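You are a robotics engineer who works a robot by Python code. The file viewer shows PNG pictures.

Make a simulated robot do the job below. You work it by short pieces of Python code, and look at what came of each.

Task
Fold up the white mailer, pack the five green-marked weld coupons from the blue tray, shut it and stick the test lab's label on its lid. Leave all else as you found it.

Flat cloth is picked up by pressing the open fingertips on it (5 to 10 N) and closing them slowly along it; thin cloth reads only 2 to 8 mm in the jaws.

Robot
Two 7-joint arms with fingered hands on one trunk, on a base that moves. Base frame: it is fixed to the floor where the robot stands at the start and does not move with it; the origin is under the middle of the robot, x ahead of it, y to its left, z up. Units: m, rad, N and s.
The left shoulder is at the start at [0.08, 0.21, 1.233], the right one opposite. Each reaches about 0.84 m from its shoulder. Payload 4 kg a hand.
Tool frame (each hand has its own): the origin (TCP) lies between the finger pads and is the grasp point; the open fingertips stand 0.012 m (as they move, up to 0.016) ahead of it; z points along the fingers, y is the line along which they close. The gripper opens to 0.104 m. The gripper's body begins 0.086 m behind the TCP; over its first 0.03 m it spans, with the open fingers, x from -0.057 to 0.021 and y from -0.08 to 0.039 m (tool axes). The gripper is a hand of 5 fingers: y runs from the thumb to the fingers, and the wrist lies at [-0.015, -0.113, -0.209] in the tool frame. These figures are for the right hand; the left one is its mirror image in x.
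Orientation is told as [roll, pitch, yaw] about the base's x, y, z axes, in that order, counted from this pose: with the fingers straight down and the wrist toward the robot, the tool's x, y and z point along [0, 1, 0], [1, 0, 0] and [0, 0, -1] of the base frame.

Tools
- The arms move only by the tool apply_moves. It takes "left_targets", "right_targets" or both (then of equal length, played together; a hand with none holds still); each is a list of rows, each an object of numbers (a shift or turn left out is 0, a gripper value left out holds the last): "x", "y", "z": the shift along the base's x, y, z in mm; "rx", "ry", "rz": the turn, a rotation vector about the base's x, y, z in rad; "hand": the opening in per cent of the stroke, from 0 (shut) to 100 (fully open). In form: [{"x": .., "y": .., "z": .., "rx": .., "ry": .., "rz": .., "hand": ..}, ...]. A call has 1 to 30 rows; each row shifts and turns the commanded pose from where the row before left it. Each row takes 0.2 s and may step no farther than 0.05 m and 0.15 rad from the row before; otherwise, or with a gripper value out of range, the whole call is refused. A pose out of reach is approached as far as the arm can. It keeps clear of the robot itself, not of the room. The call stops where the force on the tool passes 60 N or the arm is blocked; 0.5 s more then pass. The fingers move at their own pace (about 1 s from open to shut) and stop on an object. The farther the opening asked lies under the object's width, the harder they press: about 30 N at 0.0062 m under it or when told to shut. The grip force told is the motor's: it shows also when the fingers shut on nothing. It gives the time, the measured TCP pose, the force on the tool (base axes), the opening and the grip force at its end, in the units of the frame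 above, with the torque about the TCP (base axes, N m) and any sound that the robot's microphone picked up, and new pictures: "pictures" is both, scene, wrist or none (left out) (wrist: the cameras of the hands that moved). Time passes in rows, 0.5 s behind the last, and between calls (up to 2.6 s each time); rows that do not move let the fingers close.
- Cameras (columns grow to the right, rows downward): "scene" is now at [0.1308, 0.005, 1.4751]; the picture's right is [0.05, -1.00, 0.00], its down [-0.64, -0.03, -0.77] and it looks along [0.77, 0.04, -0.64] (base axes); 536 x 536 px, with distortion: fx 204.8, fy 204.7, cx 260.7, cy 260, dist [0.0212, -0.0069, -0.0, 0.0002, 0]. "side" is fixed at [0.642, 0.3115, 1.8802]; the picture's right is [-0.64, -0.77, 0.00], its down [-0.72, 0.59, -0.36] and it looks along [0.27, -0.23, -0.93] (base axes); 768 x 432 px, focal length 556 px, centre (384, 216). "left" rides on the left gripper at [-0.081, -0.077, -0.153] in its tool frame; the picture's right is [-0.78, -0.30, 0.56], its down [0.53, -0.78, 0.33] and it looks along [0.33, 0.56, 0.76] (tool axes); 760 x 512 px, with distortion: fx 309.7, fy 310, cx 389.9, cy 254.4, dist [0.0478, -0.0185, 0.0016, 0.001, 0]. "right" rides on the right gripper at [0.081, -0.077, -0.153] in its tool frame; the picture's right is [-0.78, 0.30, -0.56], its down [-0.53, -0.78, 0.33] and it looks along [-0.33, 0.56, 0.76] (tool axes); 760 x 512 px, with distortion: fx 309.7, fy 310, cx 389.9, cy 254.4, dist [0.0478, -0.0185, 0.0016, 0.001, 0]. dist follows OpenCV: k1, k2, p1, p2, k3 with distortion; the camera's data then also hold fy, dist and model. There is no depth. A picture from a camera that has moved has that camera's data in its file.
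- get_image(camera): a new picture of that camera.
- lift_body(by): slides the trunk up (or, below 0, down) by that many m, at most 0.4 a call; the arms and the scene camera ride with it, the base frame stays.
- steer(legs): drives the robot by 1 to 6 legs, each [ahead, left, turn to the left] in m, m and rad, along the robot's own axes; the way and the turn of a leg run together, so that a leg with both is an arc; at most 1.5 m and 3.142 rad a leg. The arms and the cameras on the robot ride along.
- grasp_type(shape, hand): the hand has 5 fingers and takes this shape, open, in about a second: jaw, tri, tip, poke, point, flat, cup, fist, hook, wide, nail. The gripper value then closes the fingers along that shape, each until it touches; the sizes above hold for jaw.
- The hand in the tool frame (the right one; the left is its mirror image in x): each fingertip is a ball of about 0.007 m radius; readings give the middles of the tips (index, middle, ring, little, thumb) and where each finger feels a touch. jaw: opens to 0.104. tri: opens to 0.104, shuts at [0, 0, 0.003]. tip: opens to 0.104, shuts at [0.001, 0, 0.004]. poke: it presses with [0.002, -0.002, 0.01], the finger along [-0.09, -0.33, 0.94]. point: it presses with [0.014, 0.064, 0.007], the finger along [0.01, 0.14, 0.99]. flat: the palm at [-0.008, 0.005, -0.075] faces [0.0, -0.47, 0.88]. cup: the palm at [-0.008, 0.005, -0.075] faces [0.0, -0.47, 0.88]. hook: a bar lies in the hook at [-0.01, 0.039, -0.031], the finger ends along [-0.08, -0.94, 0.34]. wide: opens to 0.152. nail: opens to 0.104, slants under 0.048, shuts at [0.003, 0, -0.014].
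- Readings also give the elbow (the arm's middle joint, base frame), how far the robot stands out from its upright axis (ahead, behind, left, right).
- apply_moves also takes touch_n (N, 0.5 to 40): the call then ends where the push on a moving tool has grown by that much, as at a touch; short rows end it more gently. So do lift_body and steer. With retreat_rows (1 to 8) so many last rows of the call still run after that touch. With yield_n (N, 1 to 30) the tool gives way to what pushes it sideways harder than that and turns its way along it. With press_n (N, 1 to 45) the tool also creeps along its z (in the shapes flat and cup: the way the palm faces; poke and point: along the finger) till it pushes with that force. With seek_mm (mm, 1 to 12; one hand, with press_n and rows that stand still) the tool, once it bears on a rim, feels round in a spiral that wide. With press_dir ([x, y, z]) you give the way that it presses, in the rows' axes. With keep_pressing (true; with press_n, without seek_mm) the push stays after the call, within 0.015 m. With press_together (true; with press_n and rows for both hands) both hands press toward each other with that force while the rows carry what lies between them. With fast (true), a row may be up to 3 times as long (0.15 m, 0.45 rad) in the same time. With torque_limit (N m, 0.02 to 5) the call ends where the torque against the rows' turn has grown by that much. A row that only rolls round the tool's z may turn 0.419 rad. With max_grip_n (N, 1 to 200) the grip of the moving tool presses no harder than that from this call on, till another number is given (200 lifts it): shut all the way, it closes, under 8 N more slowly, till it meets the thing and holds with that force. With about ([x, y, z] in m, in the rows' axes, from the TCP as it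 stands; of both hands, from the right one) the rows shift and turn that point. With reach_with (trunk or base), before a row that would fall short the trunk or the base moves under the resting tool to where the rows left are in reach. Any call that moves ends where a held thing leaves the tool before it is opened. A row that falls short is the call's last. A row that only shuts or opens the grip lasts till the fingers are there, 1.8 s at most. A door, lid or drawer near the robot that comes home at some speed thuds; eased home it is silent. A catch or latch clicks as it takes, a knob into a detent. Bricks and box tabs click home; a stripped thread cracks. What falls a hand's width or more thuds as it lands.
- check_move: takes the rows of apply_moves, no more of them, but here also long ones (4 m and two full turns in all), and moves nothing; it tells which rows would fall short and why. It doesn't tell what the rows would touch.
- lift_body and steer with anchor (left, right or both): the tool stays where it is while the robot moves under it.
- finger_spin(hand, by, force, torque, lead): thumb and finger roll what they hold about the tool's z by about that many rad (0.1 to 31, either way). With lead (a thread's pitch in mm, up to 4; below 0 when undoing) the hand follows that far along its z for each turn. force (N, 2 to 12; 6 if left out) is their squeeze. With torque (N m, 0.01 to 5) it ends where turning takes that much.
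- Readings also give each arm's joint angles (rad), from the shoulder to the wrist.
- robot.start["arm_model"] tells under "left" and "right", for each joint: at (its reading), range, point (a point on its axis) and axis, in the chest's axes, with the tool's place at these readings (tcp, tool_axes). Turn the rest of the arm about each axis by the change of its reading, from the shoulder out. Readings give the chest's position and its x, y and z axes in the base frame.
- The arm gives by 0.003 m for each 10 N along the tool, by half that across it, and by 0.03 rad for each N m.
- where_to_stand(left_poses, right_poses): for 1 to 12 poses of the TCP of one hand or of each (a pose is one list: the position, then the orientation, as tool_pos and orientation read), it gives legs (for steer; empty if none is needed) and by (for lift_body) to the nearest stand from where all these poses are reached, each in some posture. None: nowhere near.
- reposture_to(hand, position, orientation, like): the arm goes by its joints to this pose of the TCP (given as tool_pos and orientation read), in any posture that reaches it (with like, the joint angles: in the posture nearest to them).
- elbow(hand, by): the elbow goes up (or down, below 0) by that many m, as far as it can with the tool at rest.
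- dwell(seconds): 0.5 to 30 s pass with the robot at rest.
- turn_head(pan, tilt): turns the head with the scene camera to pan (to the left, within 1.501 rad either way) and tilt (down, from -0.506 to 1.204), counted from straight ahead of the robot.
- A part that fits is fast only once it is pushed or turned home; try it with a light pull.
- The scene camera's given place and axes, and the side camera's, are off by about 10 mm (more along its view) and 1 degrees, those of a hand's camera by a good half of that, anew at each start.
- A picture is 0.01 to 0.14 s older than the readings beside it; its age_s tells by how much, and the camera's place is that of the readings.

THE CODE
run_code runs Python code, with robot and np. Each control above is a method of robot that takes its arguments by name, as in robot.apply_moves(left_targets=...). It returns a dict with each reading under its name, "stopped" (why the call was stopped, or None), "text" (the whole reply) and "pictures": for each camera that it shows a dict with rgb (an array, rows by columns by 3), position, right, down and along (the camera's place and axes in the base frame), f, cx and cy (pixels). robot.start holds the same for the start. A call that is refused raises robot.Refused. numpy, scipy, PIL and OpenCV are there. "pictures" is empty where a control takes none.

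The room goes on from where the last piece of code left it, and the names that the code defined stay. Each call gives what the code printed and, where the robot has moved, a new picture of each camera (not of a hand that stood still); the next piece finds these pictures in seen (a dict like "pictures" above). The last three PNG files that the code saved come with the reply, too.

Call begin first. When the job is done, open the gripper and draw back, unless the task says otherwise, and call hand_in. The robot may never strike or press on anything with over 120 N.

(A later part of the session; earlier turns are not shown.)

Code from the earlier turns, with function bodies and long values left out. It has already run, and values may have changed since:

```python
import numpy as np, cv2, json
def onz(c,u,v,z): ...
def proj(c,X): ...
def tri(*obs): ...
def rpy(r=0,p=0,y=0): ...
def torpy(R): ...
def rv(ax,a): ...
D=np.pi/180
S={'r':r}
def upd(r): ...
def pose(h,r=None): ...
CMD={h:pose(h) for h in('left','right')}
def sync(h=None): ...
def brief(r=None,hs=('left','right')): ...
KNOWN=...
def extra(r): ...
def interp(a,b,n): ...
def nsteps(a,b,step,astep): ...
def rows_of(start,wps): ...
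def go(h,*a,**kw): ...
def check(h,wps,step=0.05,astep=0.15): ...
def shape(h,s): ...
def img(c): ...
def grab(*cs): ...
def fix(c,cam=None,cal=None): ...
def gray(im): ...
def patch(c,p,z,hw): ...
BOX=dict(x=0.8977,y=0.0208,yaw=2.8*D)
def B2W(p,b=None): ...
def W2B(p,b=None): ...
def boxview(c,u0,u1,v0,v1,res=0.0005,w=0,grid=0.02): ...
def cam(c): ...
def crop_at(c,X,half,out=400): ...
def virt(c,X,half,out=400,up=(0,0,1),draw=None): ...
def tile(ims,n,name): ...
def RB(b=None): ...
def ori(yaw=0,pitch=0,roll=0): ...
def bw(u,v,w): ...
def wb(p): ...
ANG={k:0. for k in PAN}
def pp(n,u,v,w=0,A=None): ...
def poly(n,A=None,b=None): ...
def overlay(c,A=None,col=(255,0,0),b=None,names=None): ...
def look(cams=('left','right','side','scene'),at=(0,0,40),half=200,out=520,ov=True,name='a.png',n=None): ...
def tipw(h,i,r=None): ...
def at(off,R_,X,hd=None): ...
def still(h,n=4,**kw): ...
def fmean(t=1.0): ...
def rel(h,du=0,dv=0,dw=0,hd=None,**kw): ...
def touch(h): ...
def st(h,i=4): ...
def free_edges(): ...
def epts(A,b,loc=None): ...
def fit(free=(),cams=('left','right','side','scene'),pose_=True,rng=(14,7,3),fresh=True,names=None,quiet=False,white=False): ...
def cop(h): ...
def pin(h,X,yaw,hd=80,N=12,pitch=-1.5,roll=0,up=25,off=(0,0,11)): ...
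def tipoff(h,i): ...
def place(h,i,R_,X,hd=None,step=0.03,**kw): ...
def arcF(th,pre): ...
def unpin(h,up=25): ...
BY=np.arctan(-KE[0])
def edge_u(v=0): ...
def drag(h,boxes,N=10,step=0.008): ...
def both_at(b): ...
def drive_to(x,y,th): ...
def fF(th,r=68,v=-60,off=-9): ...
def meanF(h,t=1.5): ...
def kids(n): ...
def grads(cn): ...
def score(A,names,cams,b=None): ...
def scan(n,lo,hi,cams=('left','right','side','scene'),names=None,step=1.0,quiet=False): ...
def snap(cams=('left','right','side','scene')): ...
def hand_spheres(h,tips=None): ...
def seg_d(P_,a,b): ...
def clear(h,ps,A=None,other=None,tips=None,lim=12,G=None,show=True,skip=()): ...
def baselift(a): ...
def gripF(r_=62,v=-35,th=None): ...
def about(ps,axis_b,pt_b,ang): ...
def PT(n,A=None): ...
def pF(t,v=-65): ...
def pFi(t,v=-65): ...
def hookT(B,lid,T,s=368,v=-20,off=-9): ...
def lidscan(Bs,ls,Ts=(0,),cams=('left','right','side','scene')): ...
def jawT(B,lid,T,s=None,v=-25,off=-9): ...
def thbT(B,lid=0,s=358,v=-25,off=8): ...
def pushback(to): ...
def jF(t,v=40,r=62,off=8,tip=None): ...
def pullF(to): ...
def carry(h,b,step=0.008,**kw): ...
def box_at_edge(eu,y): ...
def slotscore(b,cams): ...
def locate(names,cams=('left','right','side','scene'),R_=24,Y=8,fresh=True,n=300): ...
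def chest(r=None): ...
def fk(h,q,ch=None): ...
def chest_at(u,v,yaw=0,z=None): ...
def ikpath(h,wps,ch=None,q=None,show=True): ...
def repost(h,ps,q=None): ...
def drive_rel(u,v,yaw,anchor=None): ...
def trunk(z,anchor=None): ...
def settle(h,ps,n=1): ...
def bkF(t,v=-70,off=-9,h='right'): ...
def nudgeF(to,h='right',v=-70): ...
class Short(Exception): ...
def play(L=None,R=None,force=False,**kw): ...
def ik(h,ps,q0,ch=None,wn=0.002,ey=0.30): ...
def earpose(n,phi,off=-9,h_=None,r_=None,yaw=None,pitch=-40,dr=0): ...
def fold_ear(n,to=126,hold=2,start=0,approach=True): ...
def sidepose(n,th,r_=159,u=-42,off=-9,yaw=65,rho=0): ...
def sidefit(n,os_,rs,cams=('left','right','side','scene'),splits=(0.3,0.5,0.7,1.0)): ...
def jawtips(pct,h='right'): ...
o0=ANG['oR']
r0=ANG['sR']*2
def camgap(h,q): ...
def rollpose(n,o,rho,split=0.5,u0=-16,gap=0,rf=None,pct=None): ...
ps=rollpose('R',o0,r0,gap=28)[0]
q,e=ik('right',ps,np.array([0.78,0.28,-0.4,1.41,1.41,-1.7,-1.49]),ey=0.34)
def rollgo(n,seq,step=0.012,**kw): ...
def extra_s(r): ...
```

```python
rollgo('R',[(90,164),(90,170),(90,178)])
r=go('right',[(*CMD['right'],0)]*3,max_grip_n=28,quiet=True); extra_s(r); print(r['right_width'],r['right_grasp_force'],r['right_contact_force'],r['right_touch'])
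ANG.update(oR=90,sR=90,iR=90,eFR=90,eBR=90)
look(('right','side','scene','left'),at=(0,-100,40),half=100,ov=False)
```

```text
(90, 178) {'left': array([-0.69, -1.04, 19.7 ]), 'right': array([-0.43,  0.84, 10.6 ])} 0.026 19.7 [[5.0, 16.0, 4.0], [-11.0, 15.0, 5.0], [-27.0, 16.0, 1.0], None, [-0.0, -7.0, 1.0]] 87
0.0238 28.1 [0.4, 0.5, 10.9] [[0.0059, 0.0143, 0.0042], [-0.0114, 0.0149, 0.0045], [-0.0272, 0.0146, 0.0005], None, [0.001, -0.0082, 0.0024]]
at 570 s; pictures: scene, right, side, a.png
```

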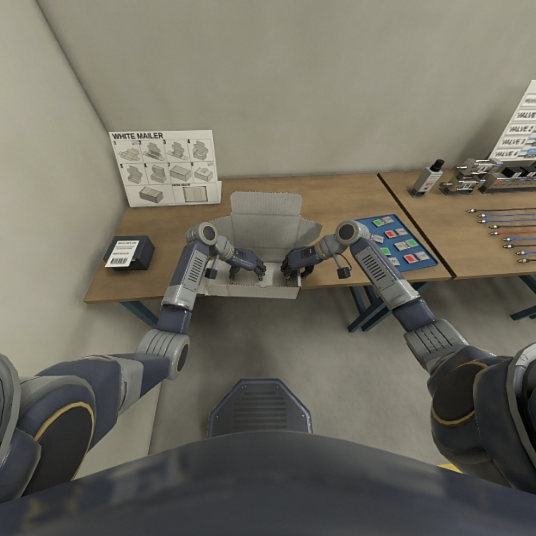

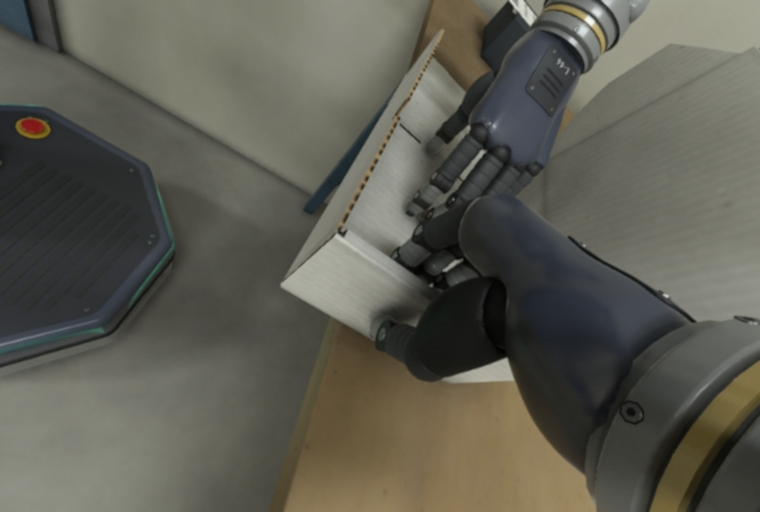

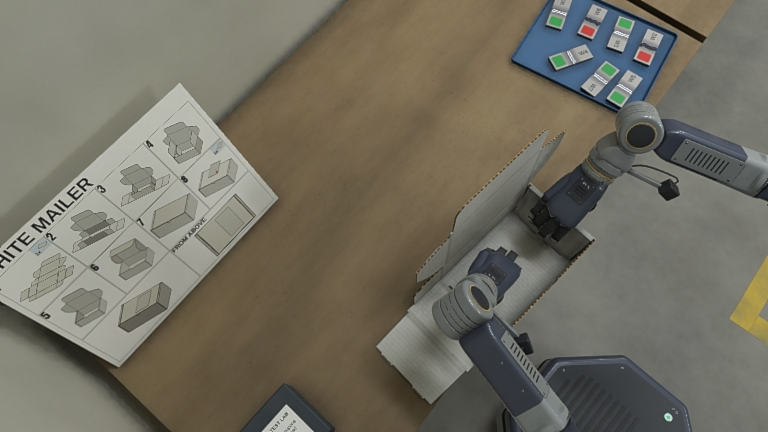

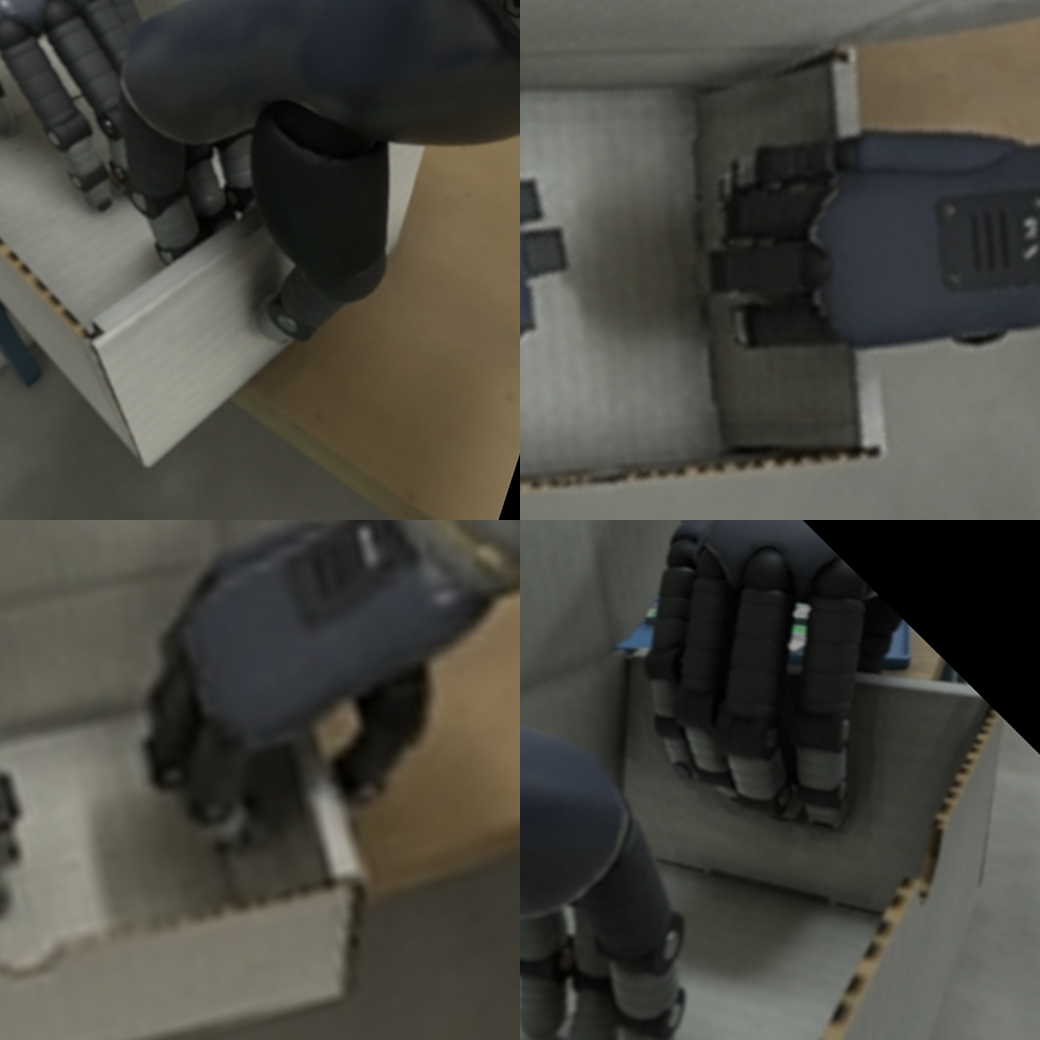

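```python
for k in range(5):
    r=rel('right',0,0,1.5,quiet=True); extra_s(r); f=fmean(0.6); extra_s(S['r']); print(f['right'],S['r']['right_width'],S['r']['right_grasp_force'])
    if f['right'][2]<-4 or S['r']['right_width']<0.012: break
look(('right','side','scene','left'),at=(0,-100,40),half=100,ov=False)
```

```text
[2.75 1.56 8.9 ] 0.0232 28.4
[0.44 2.67 5.7 ] 0.023 27.8
[0.87 1.93 2.4 ] 0.0218 27.5
[1.73 1.35 0.5 ] 0.0194 28.5
[ 0.49 -1.25 -0.3 ] 0.0166 28.4
at 577 s; pictures: scene, right, side, a.png
```

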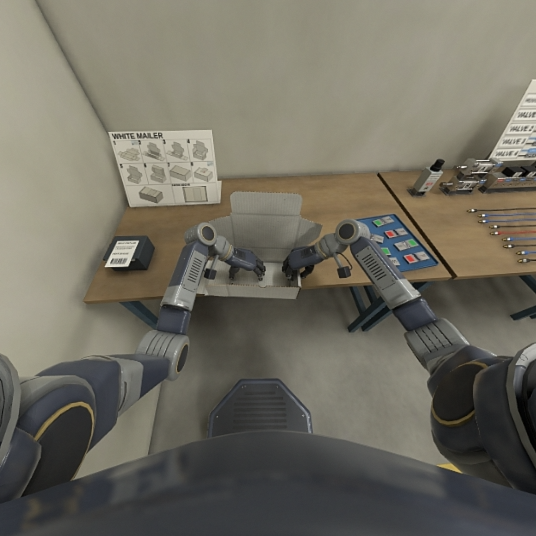

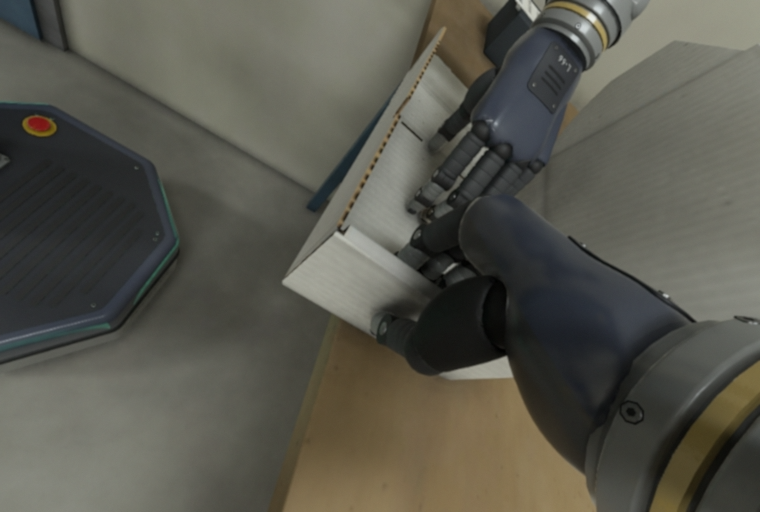

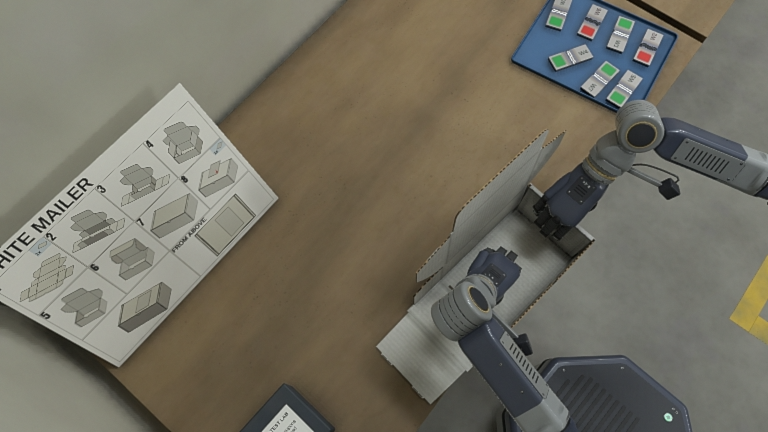

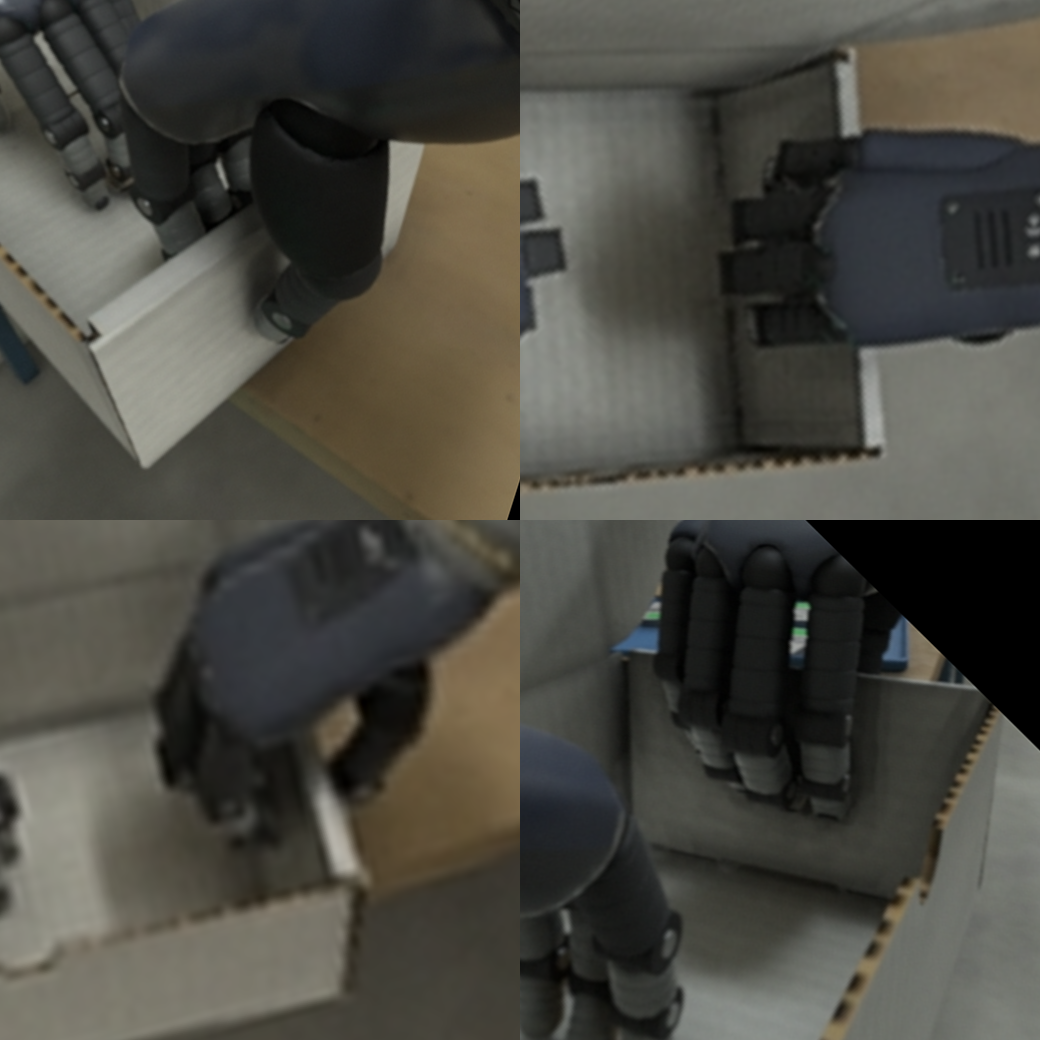

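```python
for k in range(5):
    r=rel('right',0,-0.5,1.5,quiet=True); extra_s(r); f=fmean(0.6); extra_s(S['r']); print(f['right'],S['r']['right_width'],S['r']['right_grasp_force'])
    if f['right'][2]<-4 or S['r']['right_width']<0.0095: break
look(('right','side','scene','left'),at=(0,-100,40),half=100,ov=False)
```

```text
[ 0.92 -3.19  0.3 ] 0.011 27.7
[ 0.55 -3.96 -1.  ] 0.0109 28.2
[ 0.42 -0.94 -1.2 ] 0.0098 27.9
[-1.04 -0.41 -1.7 ] 0.0097 28.2
[-1.03  0.89 -2.4 ] 0.0085 28.5
at 583 s; pictures: scene, right, side, a.png
```

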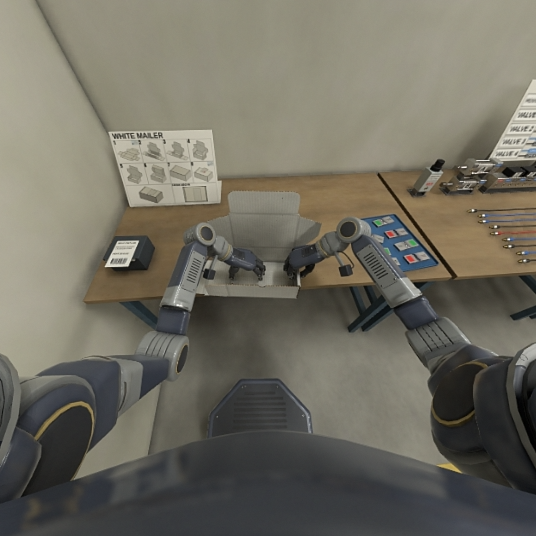

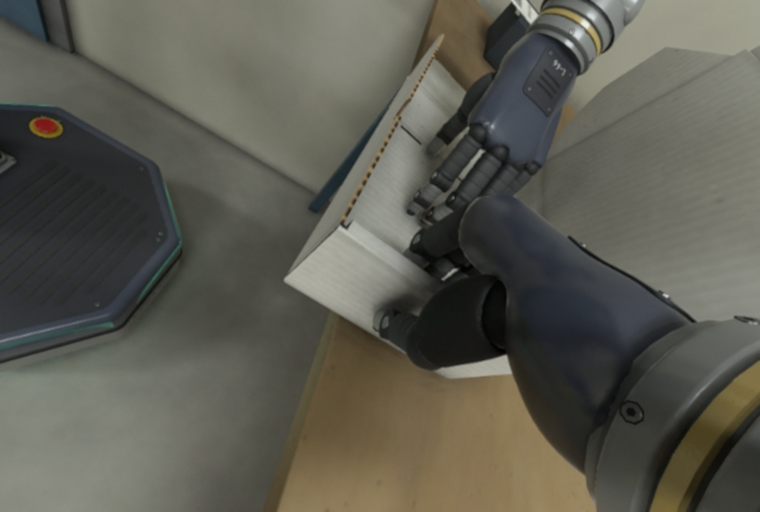

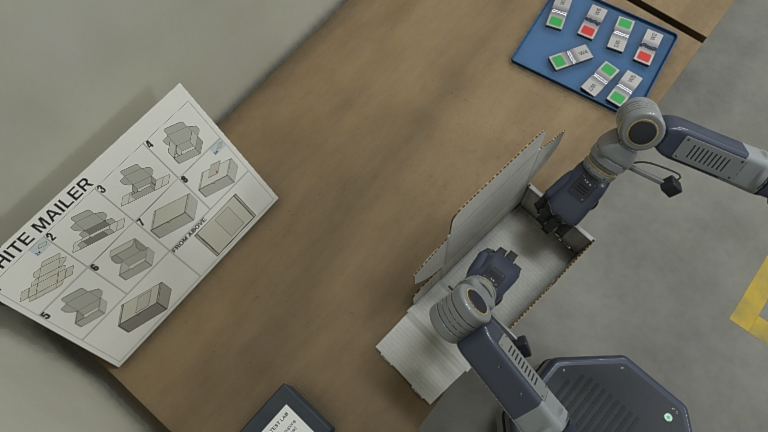

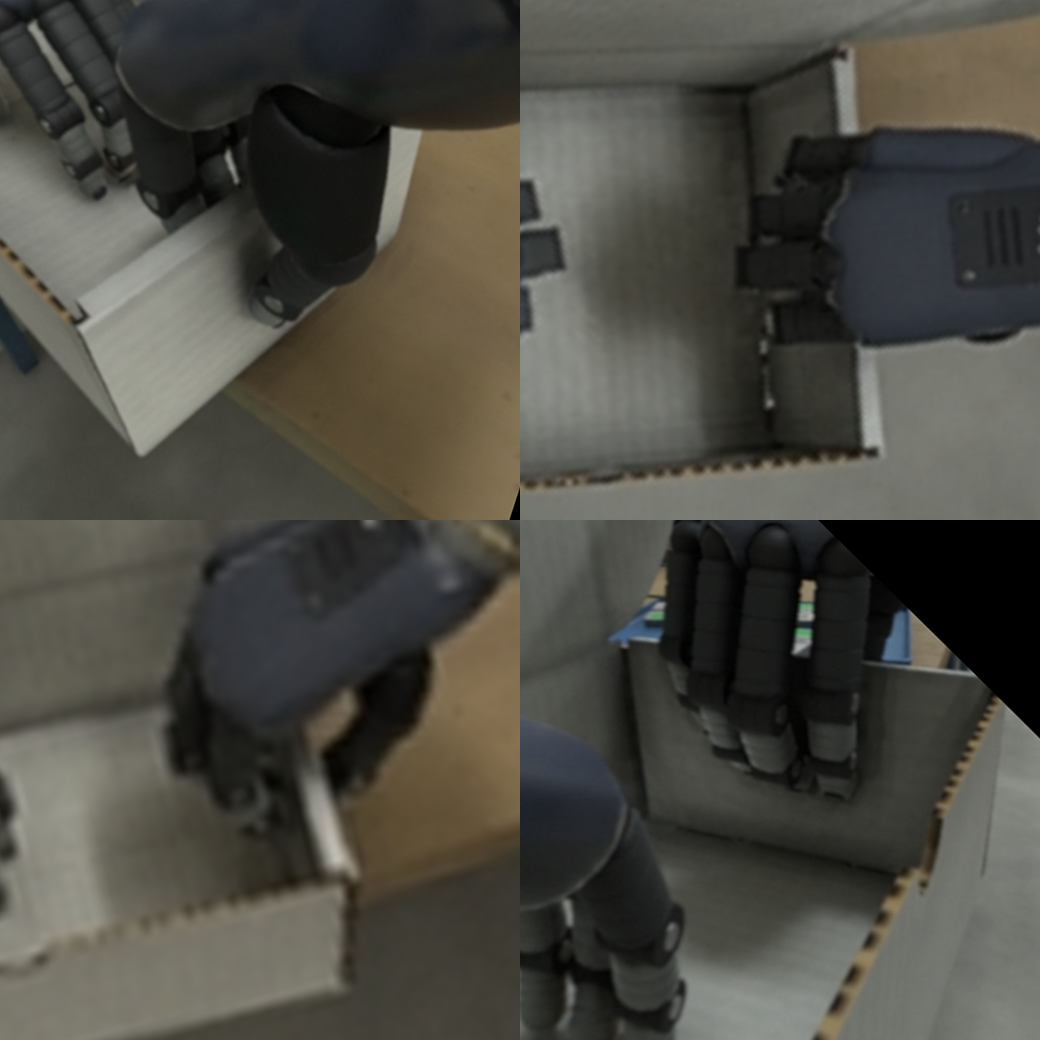

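```python
for k in range(9):
    r=rel('right',0,0,-1.5,quiet=True); extra_s(r); f=fmean(0.6); extra_s(S['r']); print(f['right'],S['r']['right_width'],S['r']['right_grasp_force'],np.round(wb(pose('right')[0]),1))
    if f['right'][2]>6: break
look(('right','side','scene','left'),at=(0,-100,40),half=100,ov=False)
```

```text
[-1.13  0.8  -2.3 ] 0.0081 27.9 [ -16.9 -113.1   45.5]
[-1.14  1.91 -1.5 ] 0.0079 28.1 [ -17.7 -113.7   45.2]
[ 0.28  1.98 -1.1 ] 0.0072 27.9 [ -16.8 -114.2   41.6]
[-0.3   2.24 -0.9 ] 0.0073 27.9 [ -16.5 -114.2   42.1]
[-0.14  1.82 -0.9 ] 0.0073 27.9 [ -16.6 -113.1   42. ]
[-0.8   2.28 -0.6 ] 0.0073 27.7 [ -16.7 -114.1   41.6]
[-0.2   2.33  1.5 ] 0.0073 28.2 [ -16.7 -114.    41.2]
[0.29 0.98 4.6 ] 0.0073 27.9 [ -16.8 -113.7   41.7]
[-0.3   1.13  6.3 ] 0.0075 27.9 [ -16.8 -113.7   41.6]
at 596 s; pictures: scene, right, side, a.png
```

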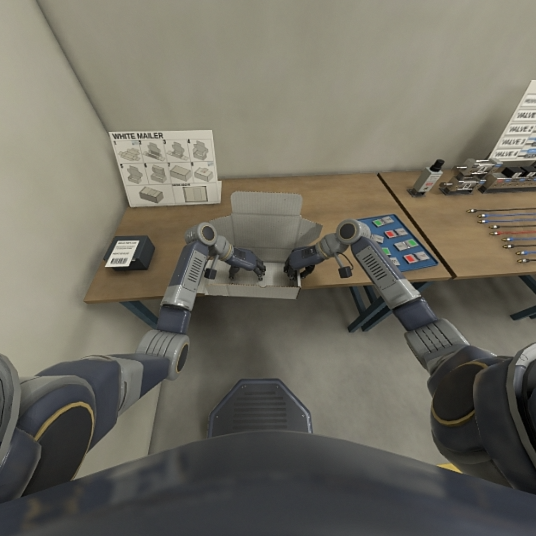

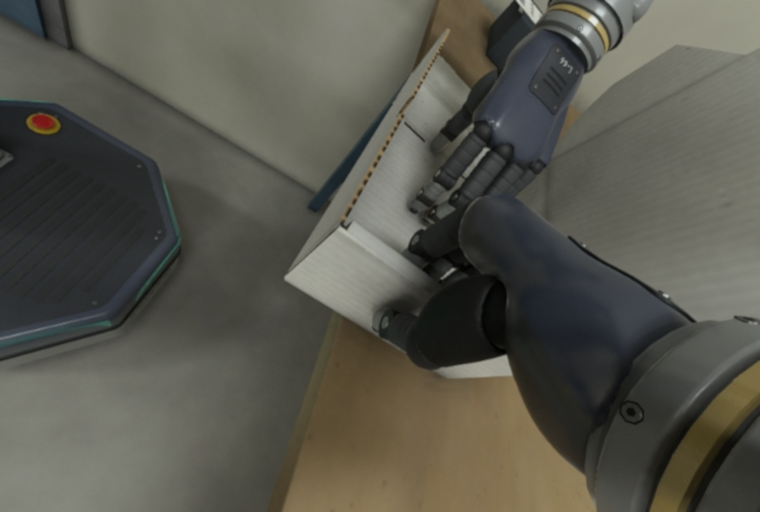

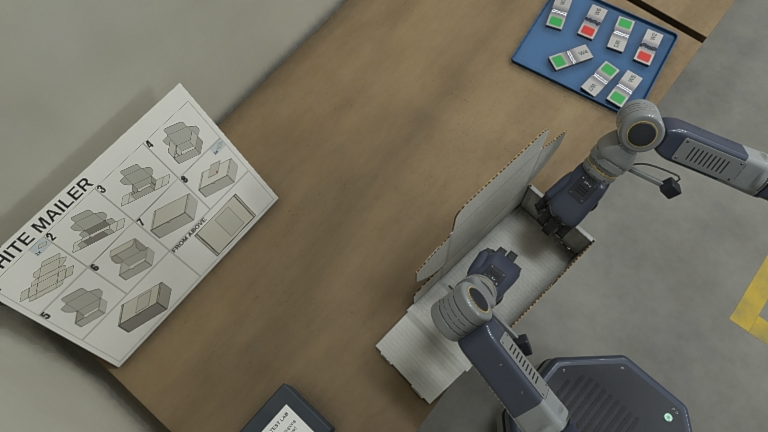

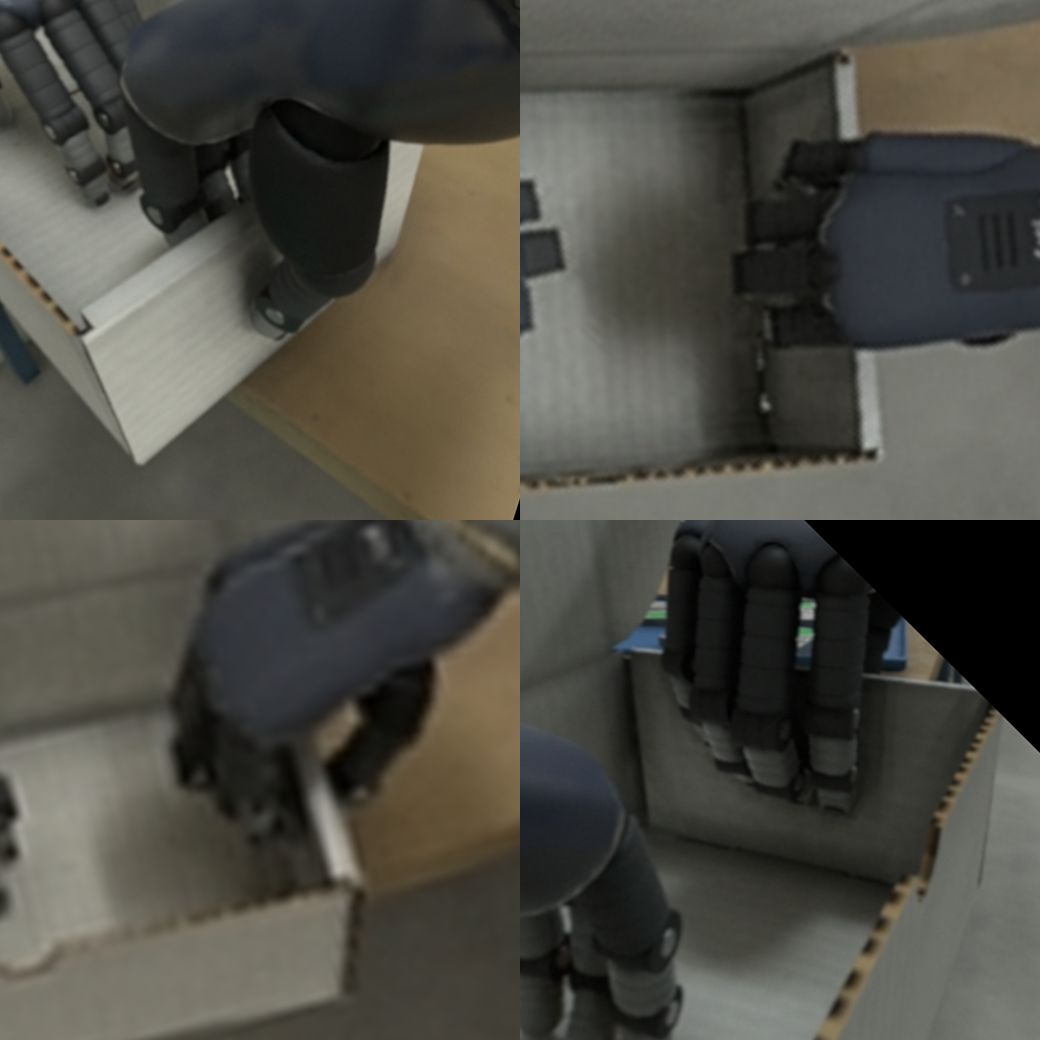

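```python
rel('right',0,0,2,quiet=True)
r=go('right',[(*CMD['right'],16)]*3,quiet=True); print([k for k in r if k not in robot.start]); print(r['right_width'],r['right_grasp_force'],touch('right'))
r=go('right',[(*CMD['right'],35)]*3,quiet=True); extra_s(r); print(r['right_width'],r['right_grasp_force'],touch('right'))
look(('right','side','scene','left'),at=(0,-100,40),half=100,ov=True)
```

```text
['left_mean force', 'left_still pressing with', 'left_touch', 'right_mean force', 'right_touch', "right joints allow a turn about the tool's z of", 'heard']
0.0161 0.0 [None, [-0.0105, 0.0068, 0.0026], None, None, None]
0.0371 0.2 None
at 600 s; pictures: scene, right, side, a.png
```

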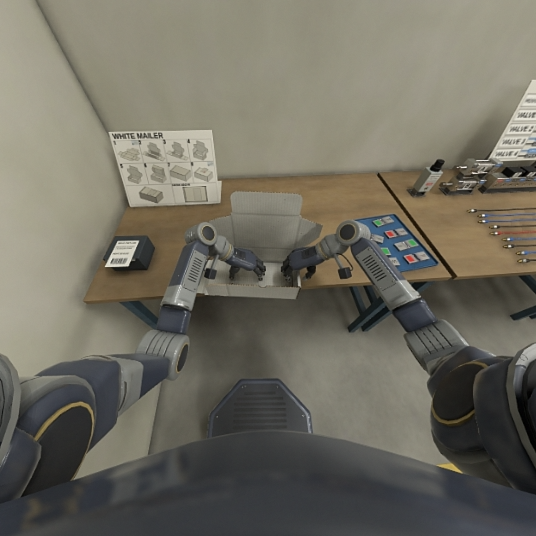

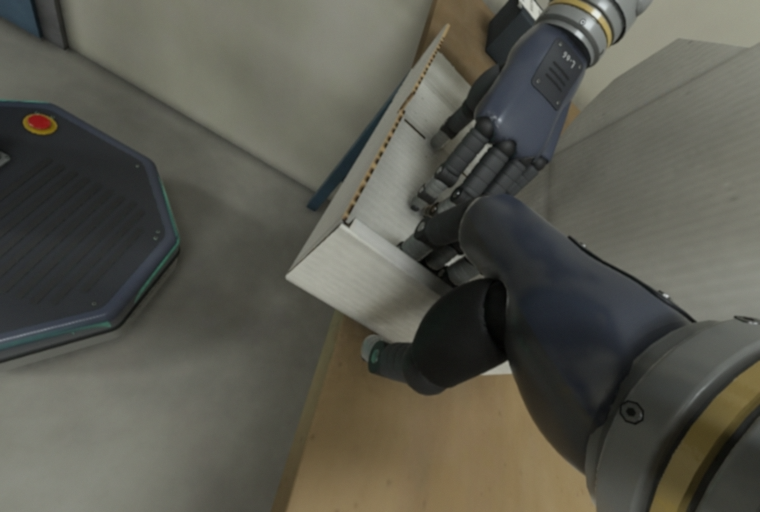

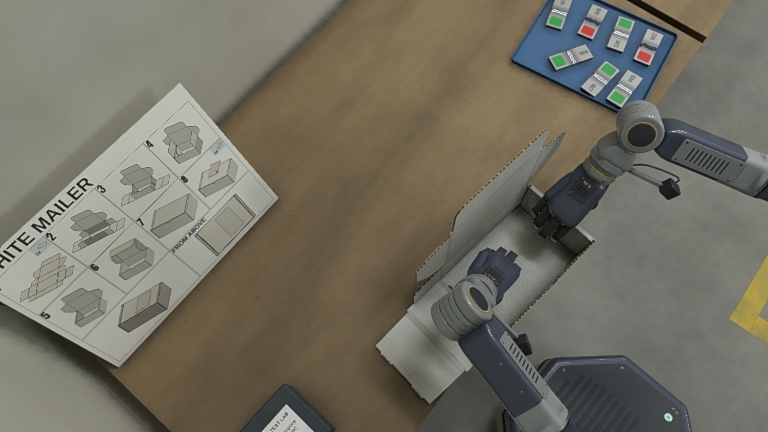

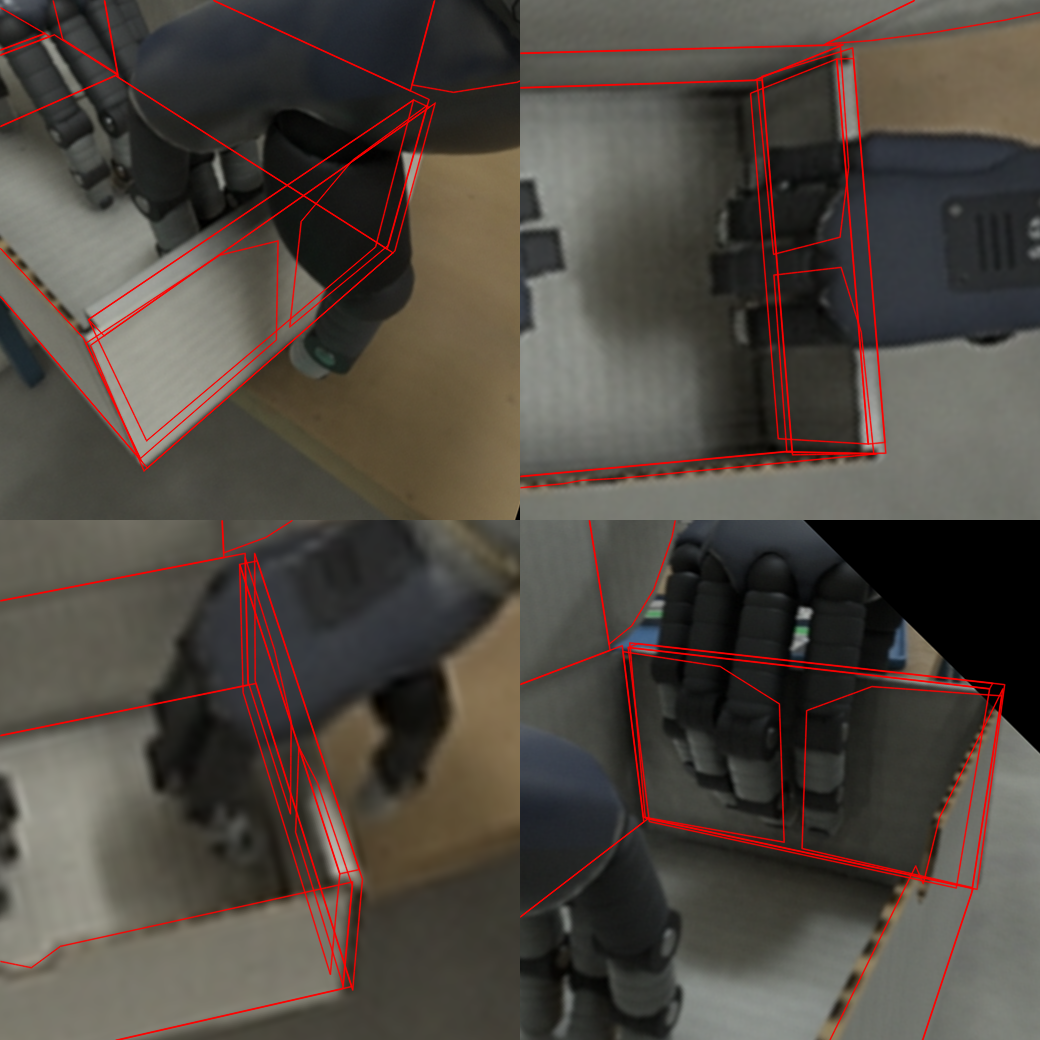

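```python
print(repr(r['heard']))
def upd(r):
    S['r']=r
    if r.get('heard'): print('HEARD:',r['heard'])
    return r
sync('right'); rel('right',0,0,80,quiet=True)
go('right',at((0,0,0),ori(60,-10),(-10,-120,150),35),quiet=True)
locate(['oL','iL','F','B','lid','wR','wL','T','eFL','eBL'],R_=0); scan('F',80,98); lidscan(np.arange(82,96,1),np.arange(-6,6,2),(-4,0,4))
look(('right','side','scene','left'),at=(0,-105,25),half=90,ov=False,out=600)
```

```text
Traceback (most recent call last):
  File "code76", line 2, in <module>
    print(repr(r['heard']))
               ~^^^^^^^^^
KeyError: 'heard'
at 600 s; pictures: none, as the robot has not moved
```

```python
def upd(r):
    S['r']=r
    if r.get('heard'): print('HEARD:',r['heard'])
    return r
sync('right'); rel('right',0,0,80,quiet=True)
go('right',at((0,0,0),ori(60,-10),(-10,-120,150),35),quiet=True)
locate(['oL','iL','F','B','lid','wR','wL','T','eFL','eBL'],R_=0); scan('F',80,98); lidscan(np.arange(82,96,1),np.arange(-6,6,2),(-4,0,4))
look(('right','side','scene','left'),at=(0,-105,25),half=90,ov=False,out=600)
```

```text
locate [718.85 -36.03   4.5 ] 495 slots 33
scan F [(89.0, 124), (80.0, 72)]
B,lid,T 88.0 -2.0 4.0 110
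at 603 s; pictures: scene, right, left, side, a.png
```

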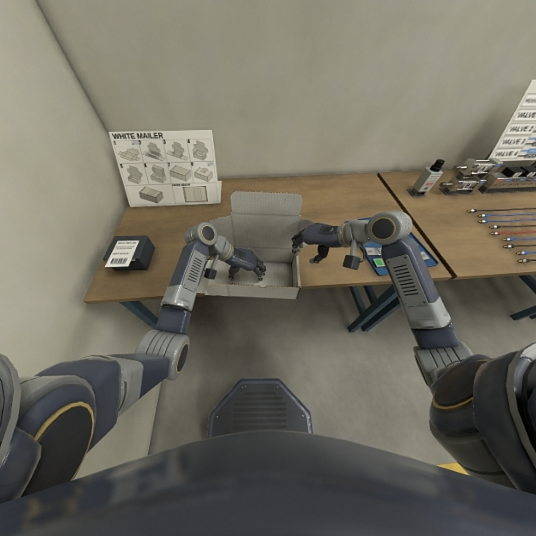

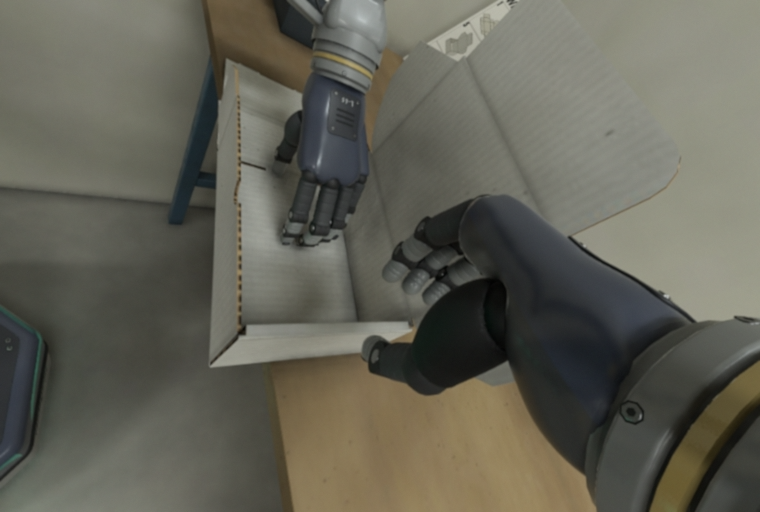

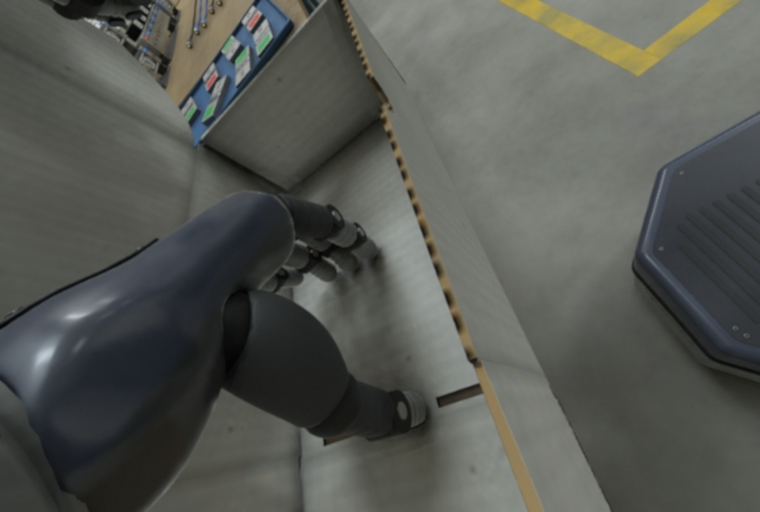

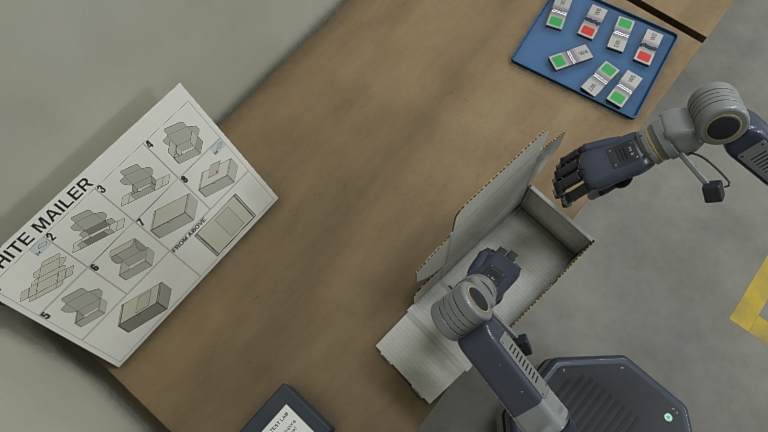

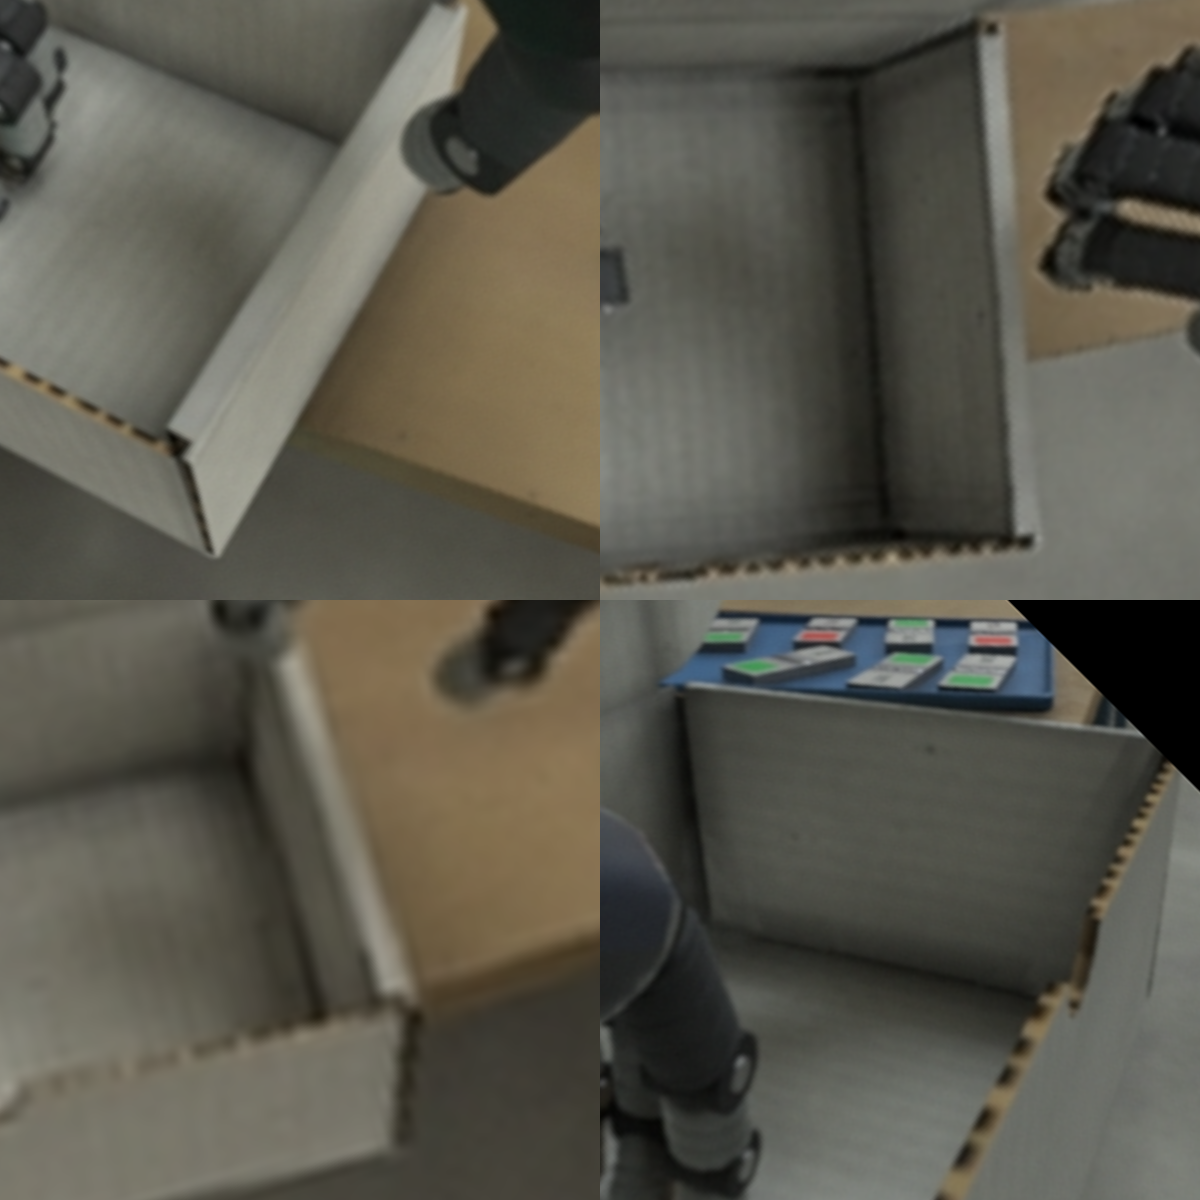

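```python
unpin('left',110); go('left',at((0,0,11),ori(-50,-10),(-50,220,170)),quiet=True)
def gripR(w=55,hd=35,u=-12): return at((0,0,0),ori(90,0),(u,-113.5,w),hd)
go('right',gripR(120),quiet=True); settle('right',gripR(55))
go('right',[(*CMD['right'],0)]*3,max_grip_n=22,quiet=True); print(S['r']['right_width'],S['r']['right_fingertips'])
FIX=['oL','iL','F','B','lid','wR','wL','T','eFL','eBL','oR']
locate(FIX,R_=0)
b=box_at_edge(-43,-0.125); b['yaw']=BY+7*D
carry('right',dict(x=(BOX['x']+b['x'])/2+0.005,y=(BOX['y']+b['y'])/2,yaw=BY),quiet=True); carry('right',b)
locate(FIX,R_=0); print(edge_u(-117),edge_u(280))
look(('side','scene'),at=(0,60,60),half=280)
```

```text
0.0052 [[0.007, 0.0071, 0.0048], [-0.0109, 0.0059, 0.0026], [-0.0264, 0.0081, -0.0012], [-0.0436, 0.0061, -0.0104], [0.0013, -0.0126, 0.0014]]
locate [720.89 -39.71   4.  ] 862 slots 154
R p [ 0.7608 -0.2251  0.9077] o [ -0.2  -0.4 109.3] F [-0.1, -0.5, -0.1] w 0.0019 g 22.0
  | right_touch: [[0.0051, 0.0025, 0.0042], [-0.0105, 0.0009, 0.0037], [-0.0273, -0.0013, -0.0008], [-0.0419, -0.0032, -0.012], [-0.0002, -0.007, 0.0028]]
  | right joints allow a turn about the tool's z of: [3.142, -1.571]
locate [ 751.02 -113.46   12.91] 881 slots 150
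-58.44466711416361 -50.96205981309939
at 615 s; pictures: scene, right, left, side, a.png
```

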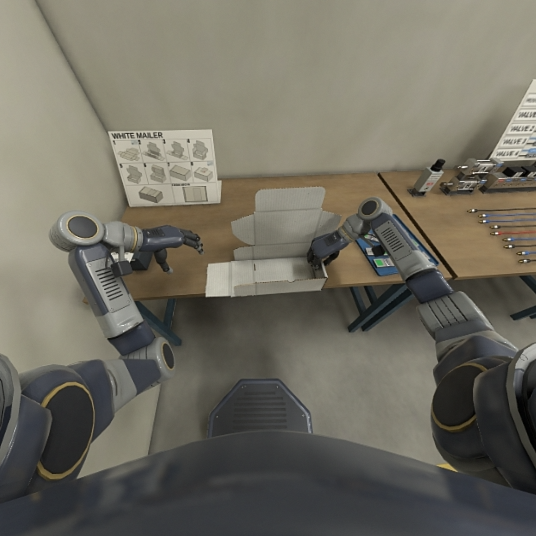

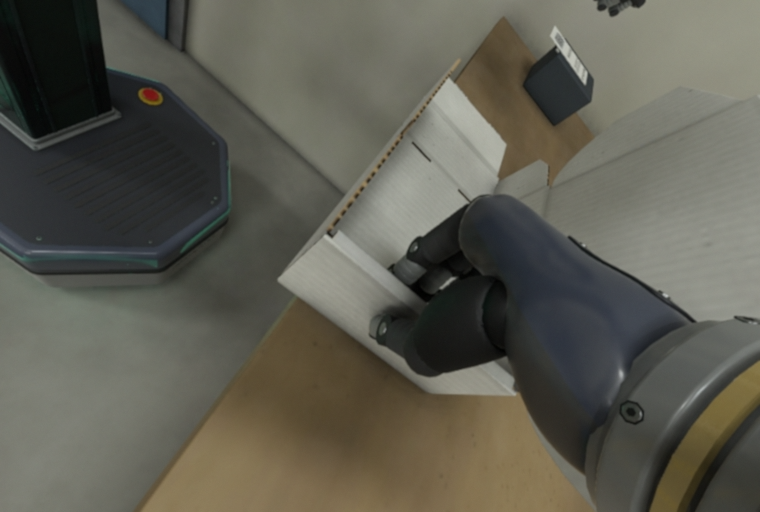

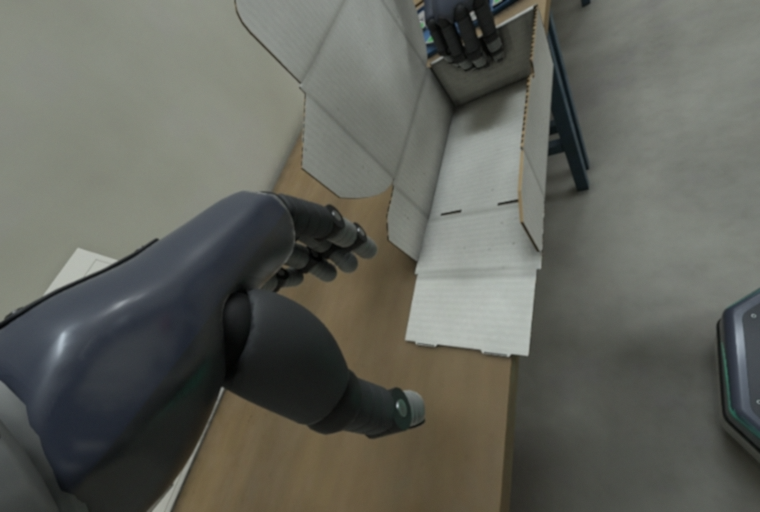

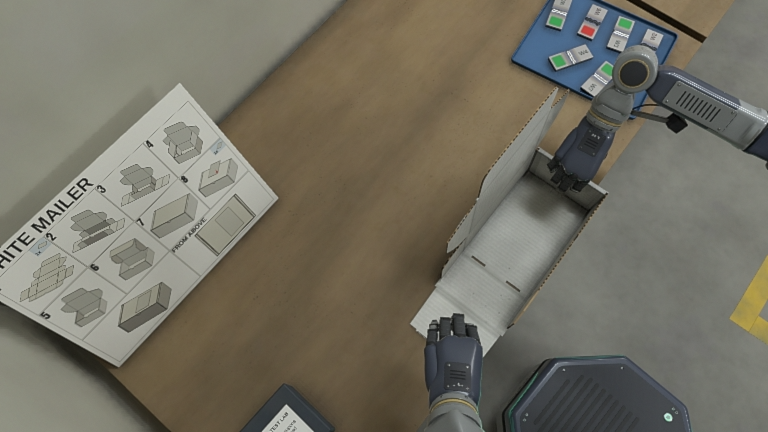

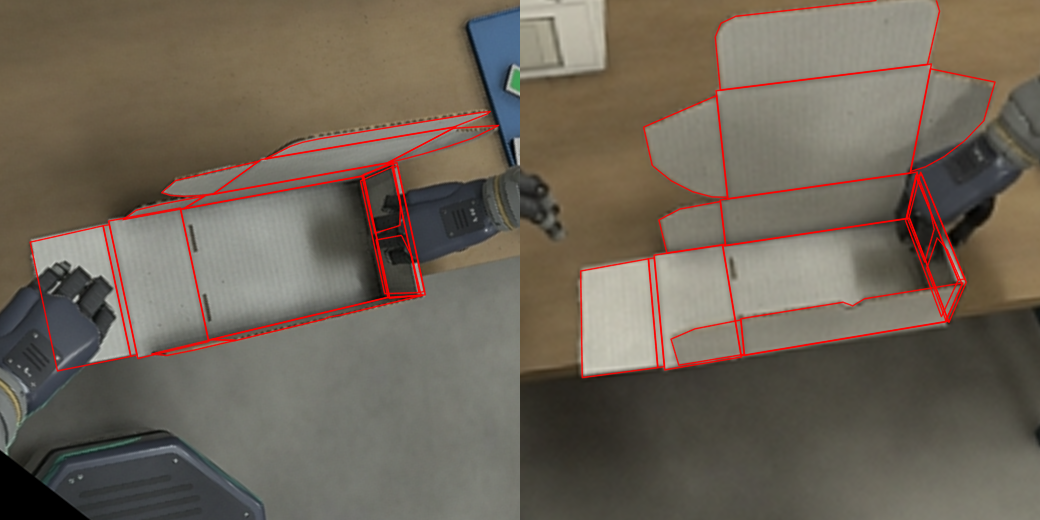

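```python
b=box_at_edge(-45,-0.122); b['yaw']=BY+7.5*D
carry('right',b,quiet=True); locate(FIX,R_=0); print(edge_u(-117),edge_u(280))
go('right',[(*CMD['right'],35)]*3,quiet=True); sync('right'); rel('right',0,0,75,quiet=True)
locate(FIX,R_=0); print(edge_u(-117),edge_u(280))
pr=at((0,0,11),ori(85,-0.6),(-8,-54,0)); clear('right',pr,tips=jawtips(56),lim=14,skip=('idxT','midT','ringT','thbT','litT'))
```

```text
locate [ 738.55 -113.95   18.68] 864 slots 128
-58.27651760497258 -10.641261551920929
locate [ 736.91 -114.6    19.56] 852 slots 125
-58.44656176781098 -4.5892226494865085
R clear: thb-iR:-6 thb-eFR:-1 thb-sR:1 thb-oR:3 thb-eBR:10 idx-base:13 mid-base:13
at 619 s; pictures: scene, right, side
```

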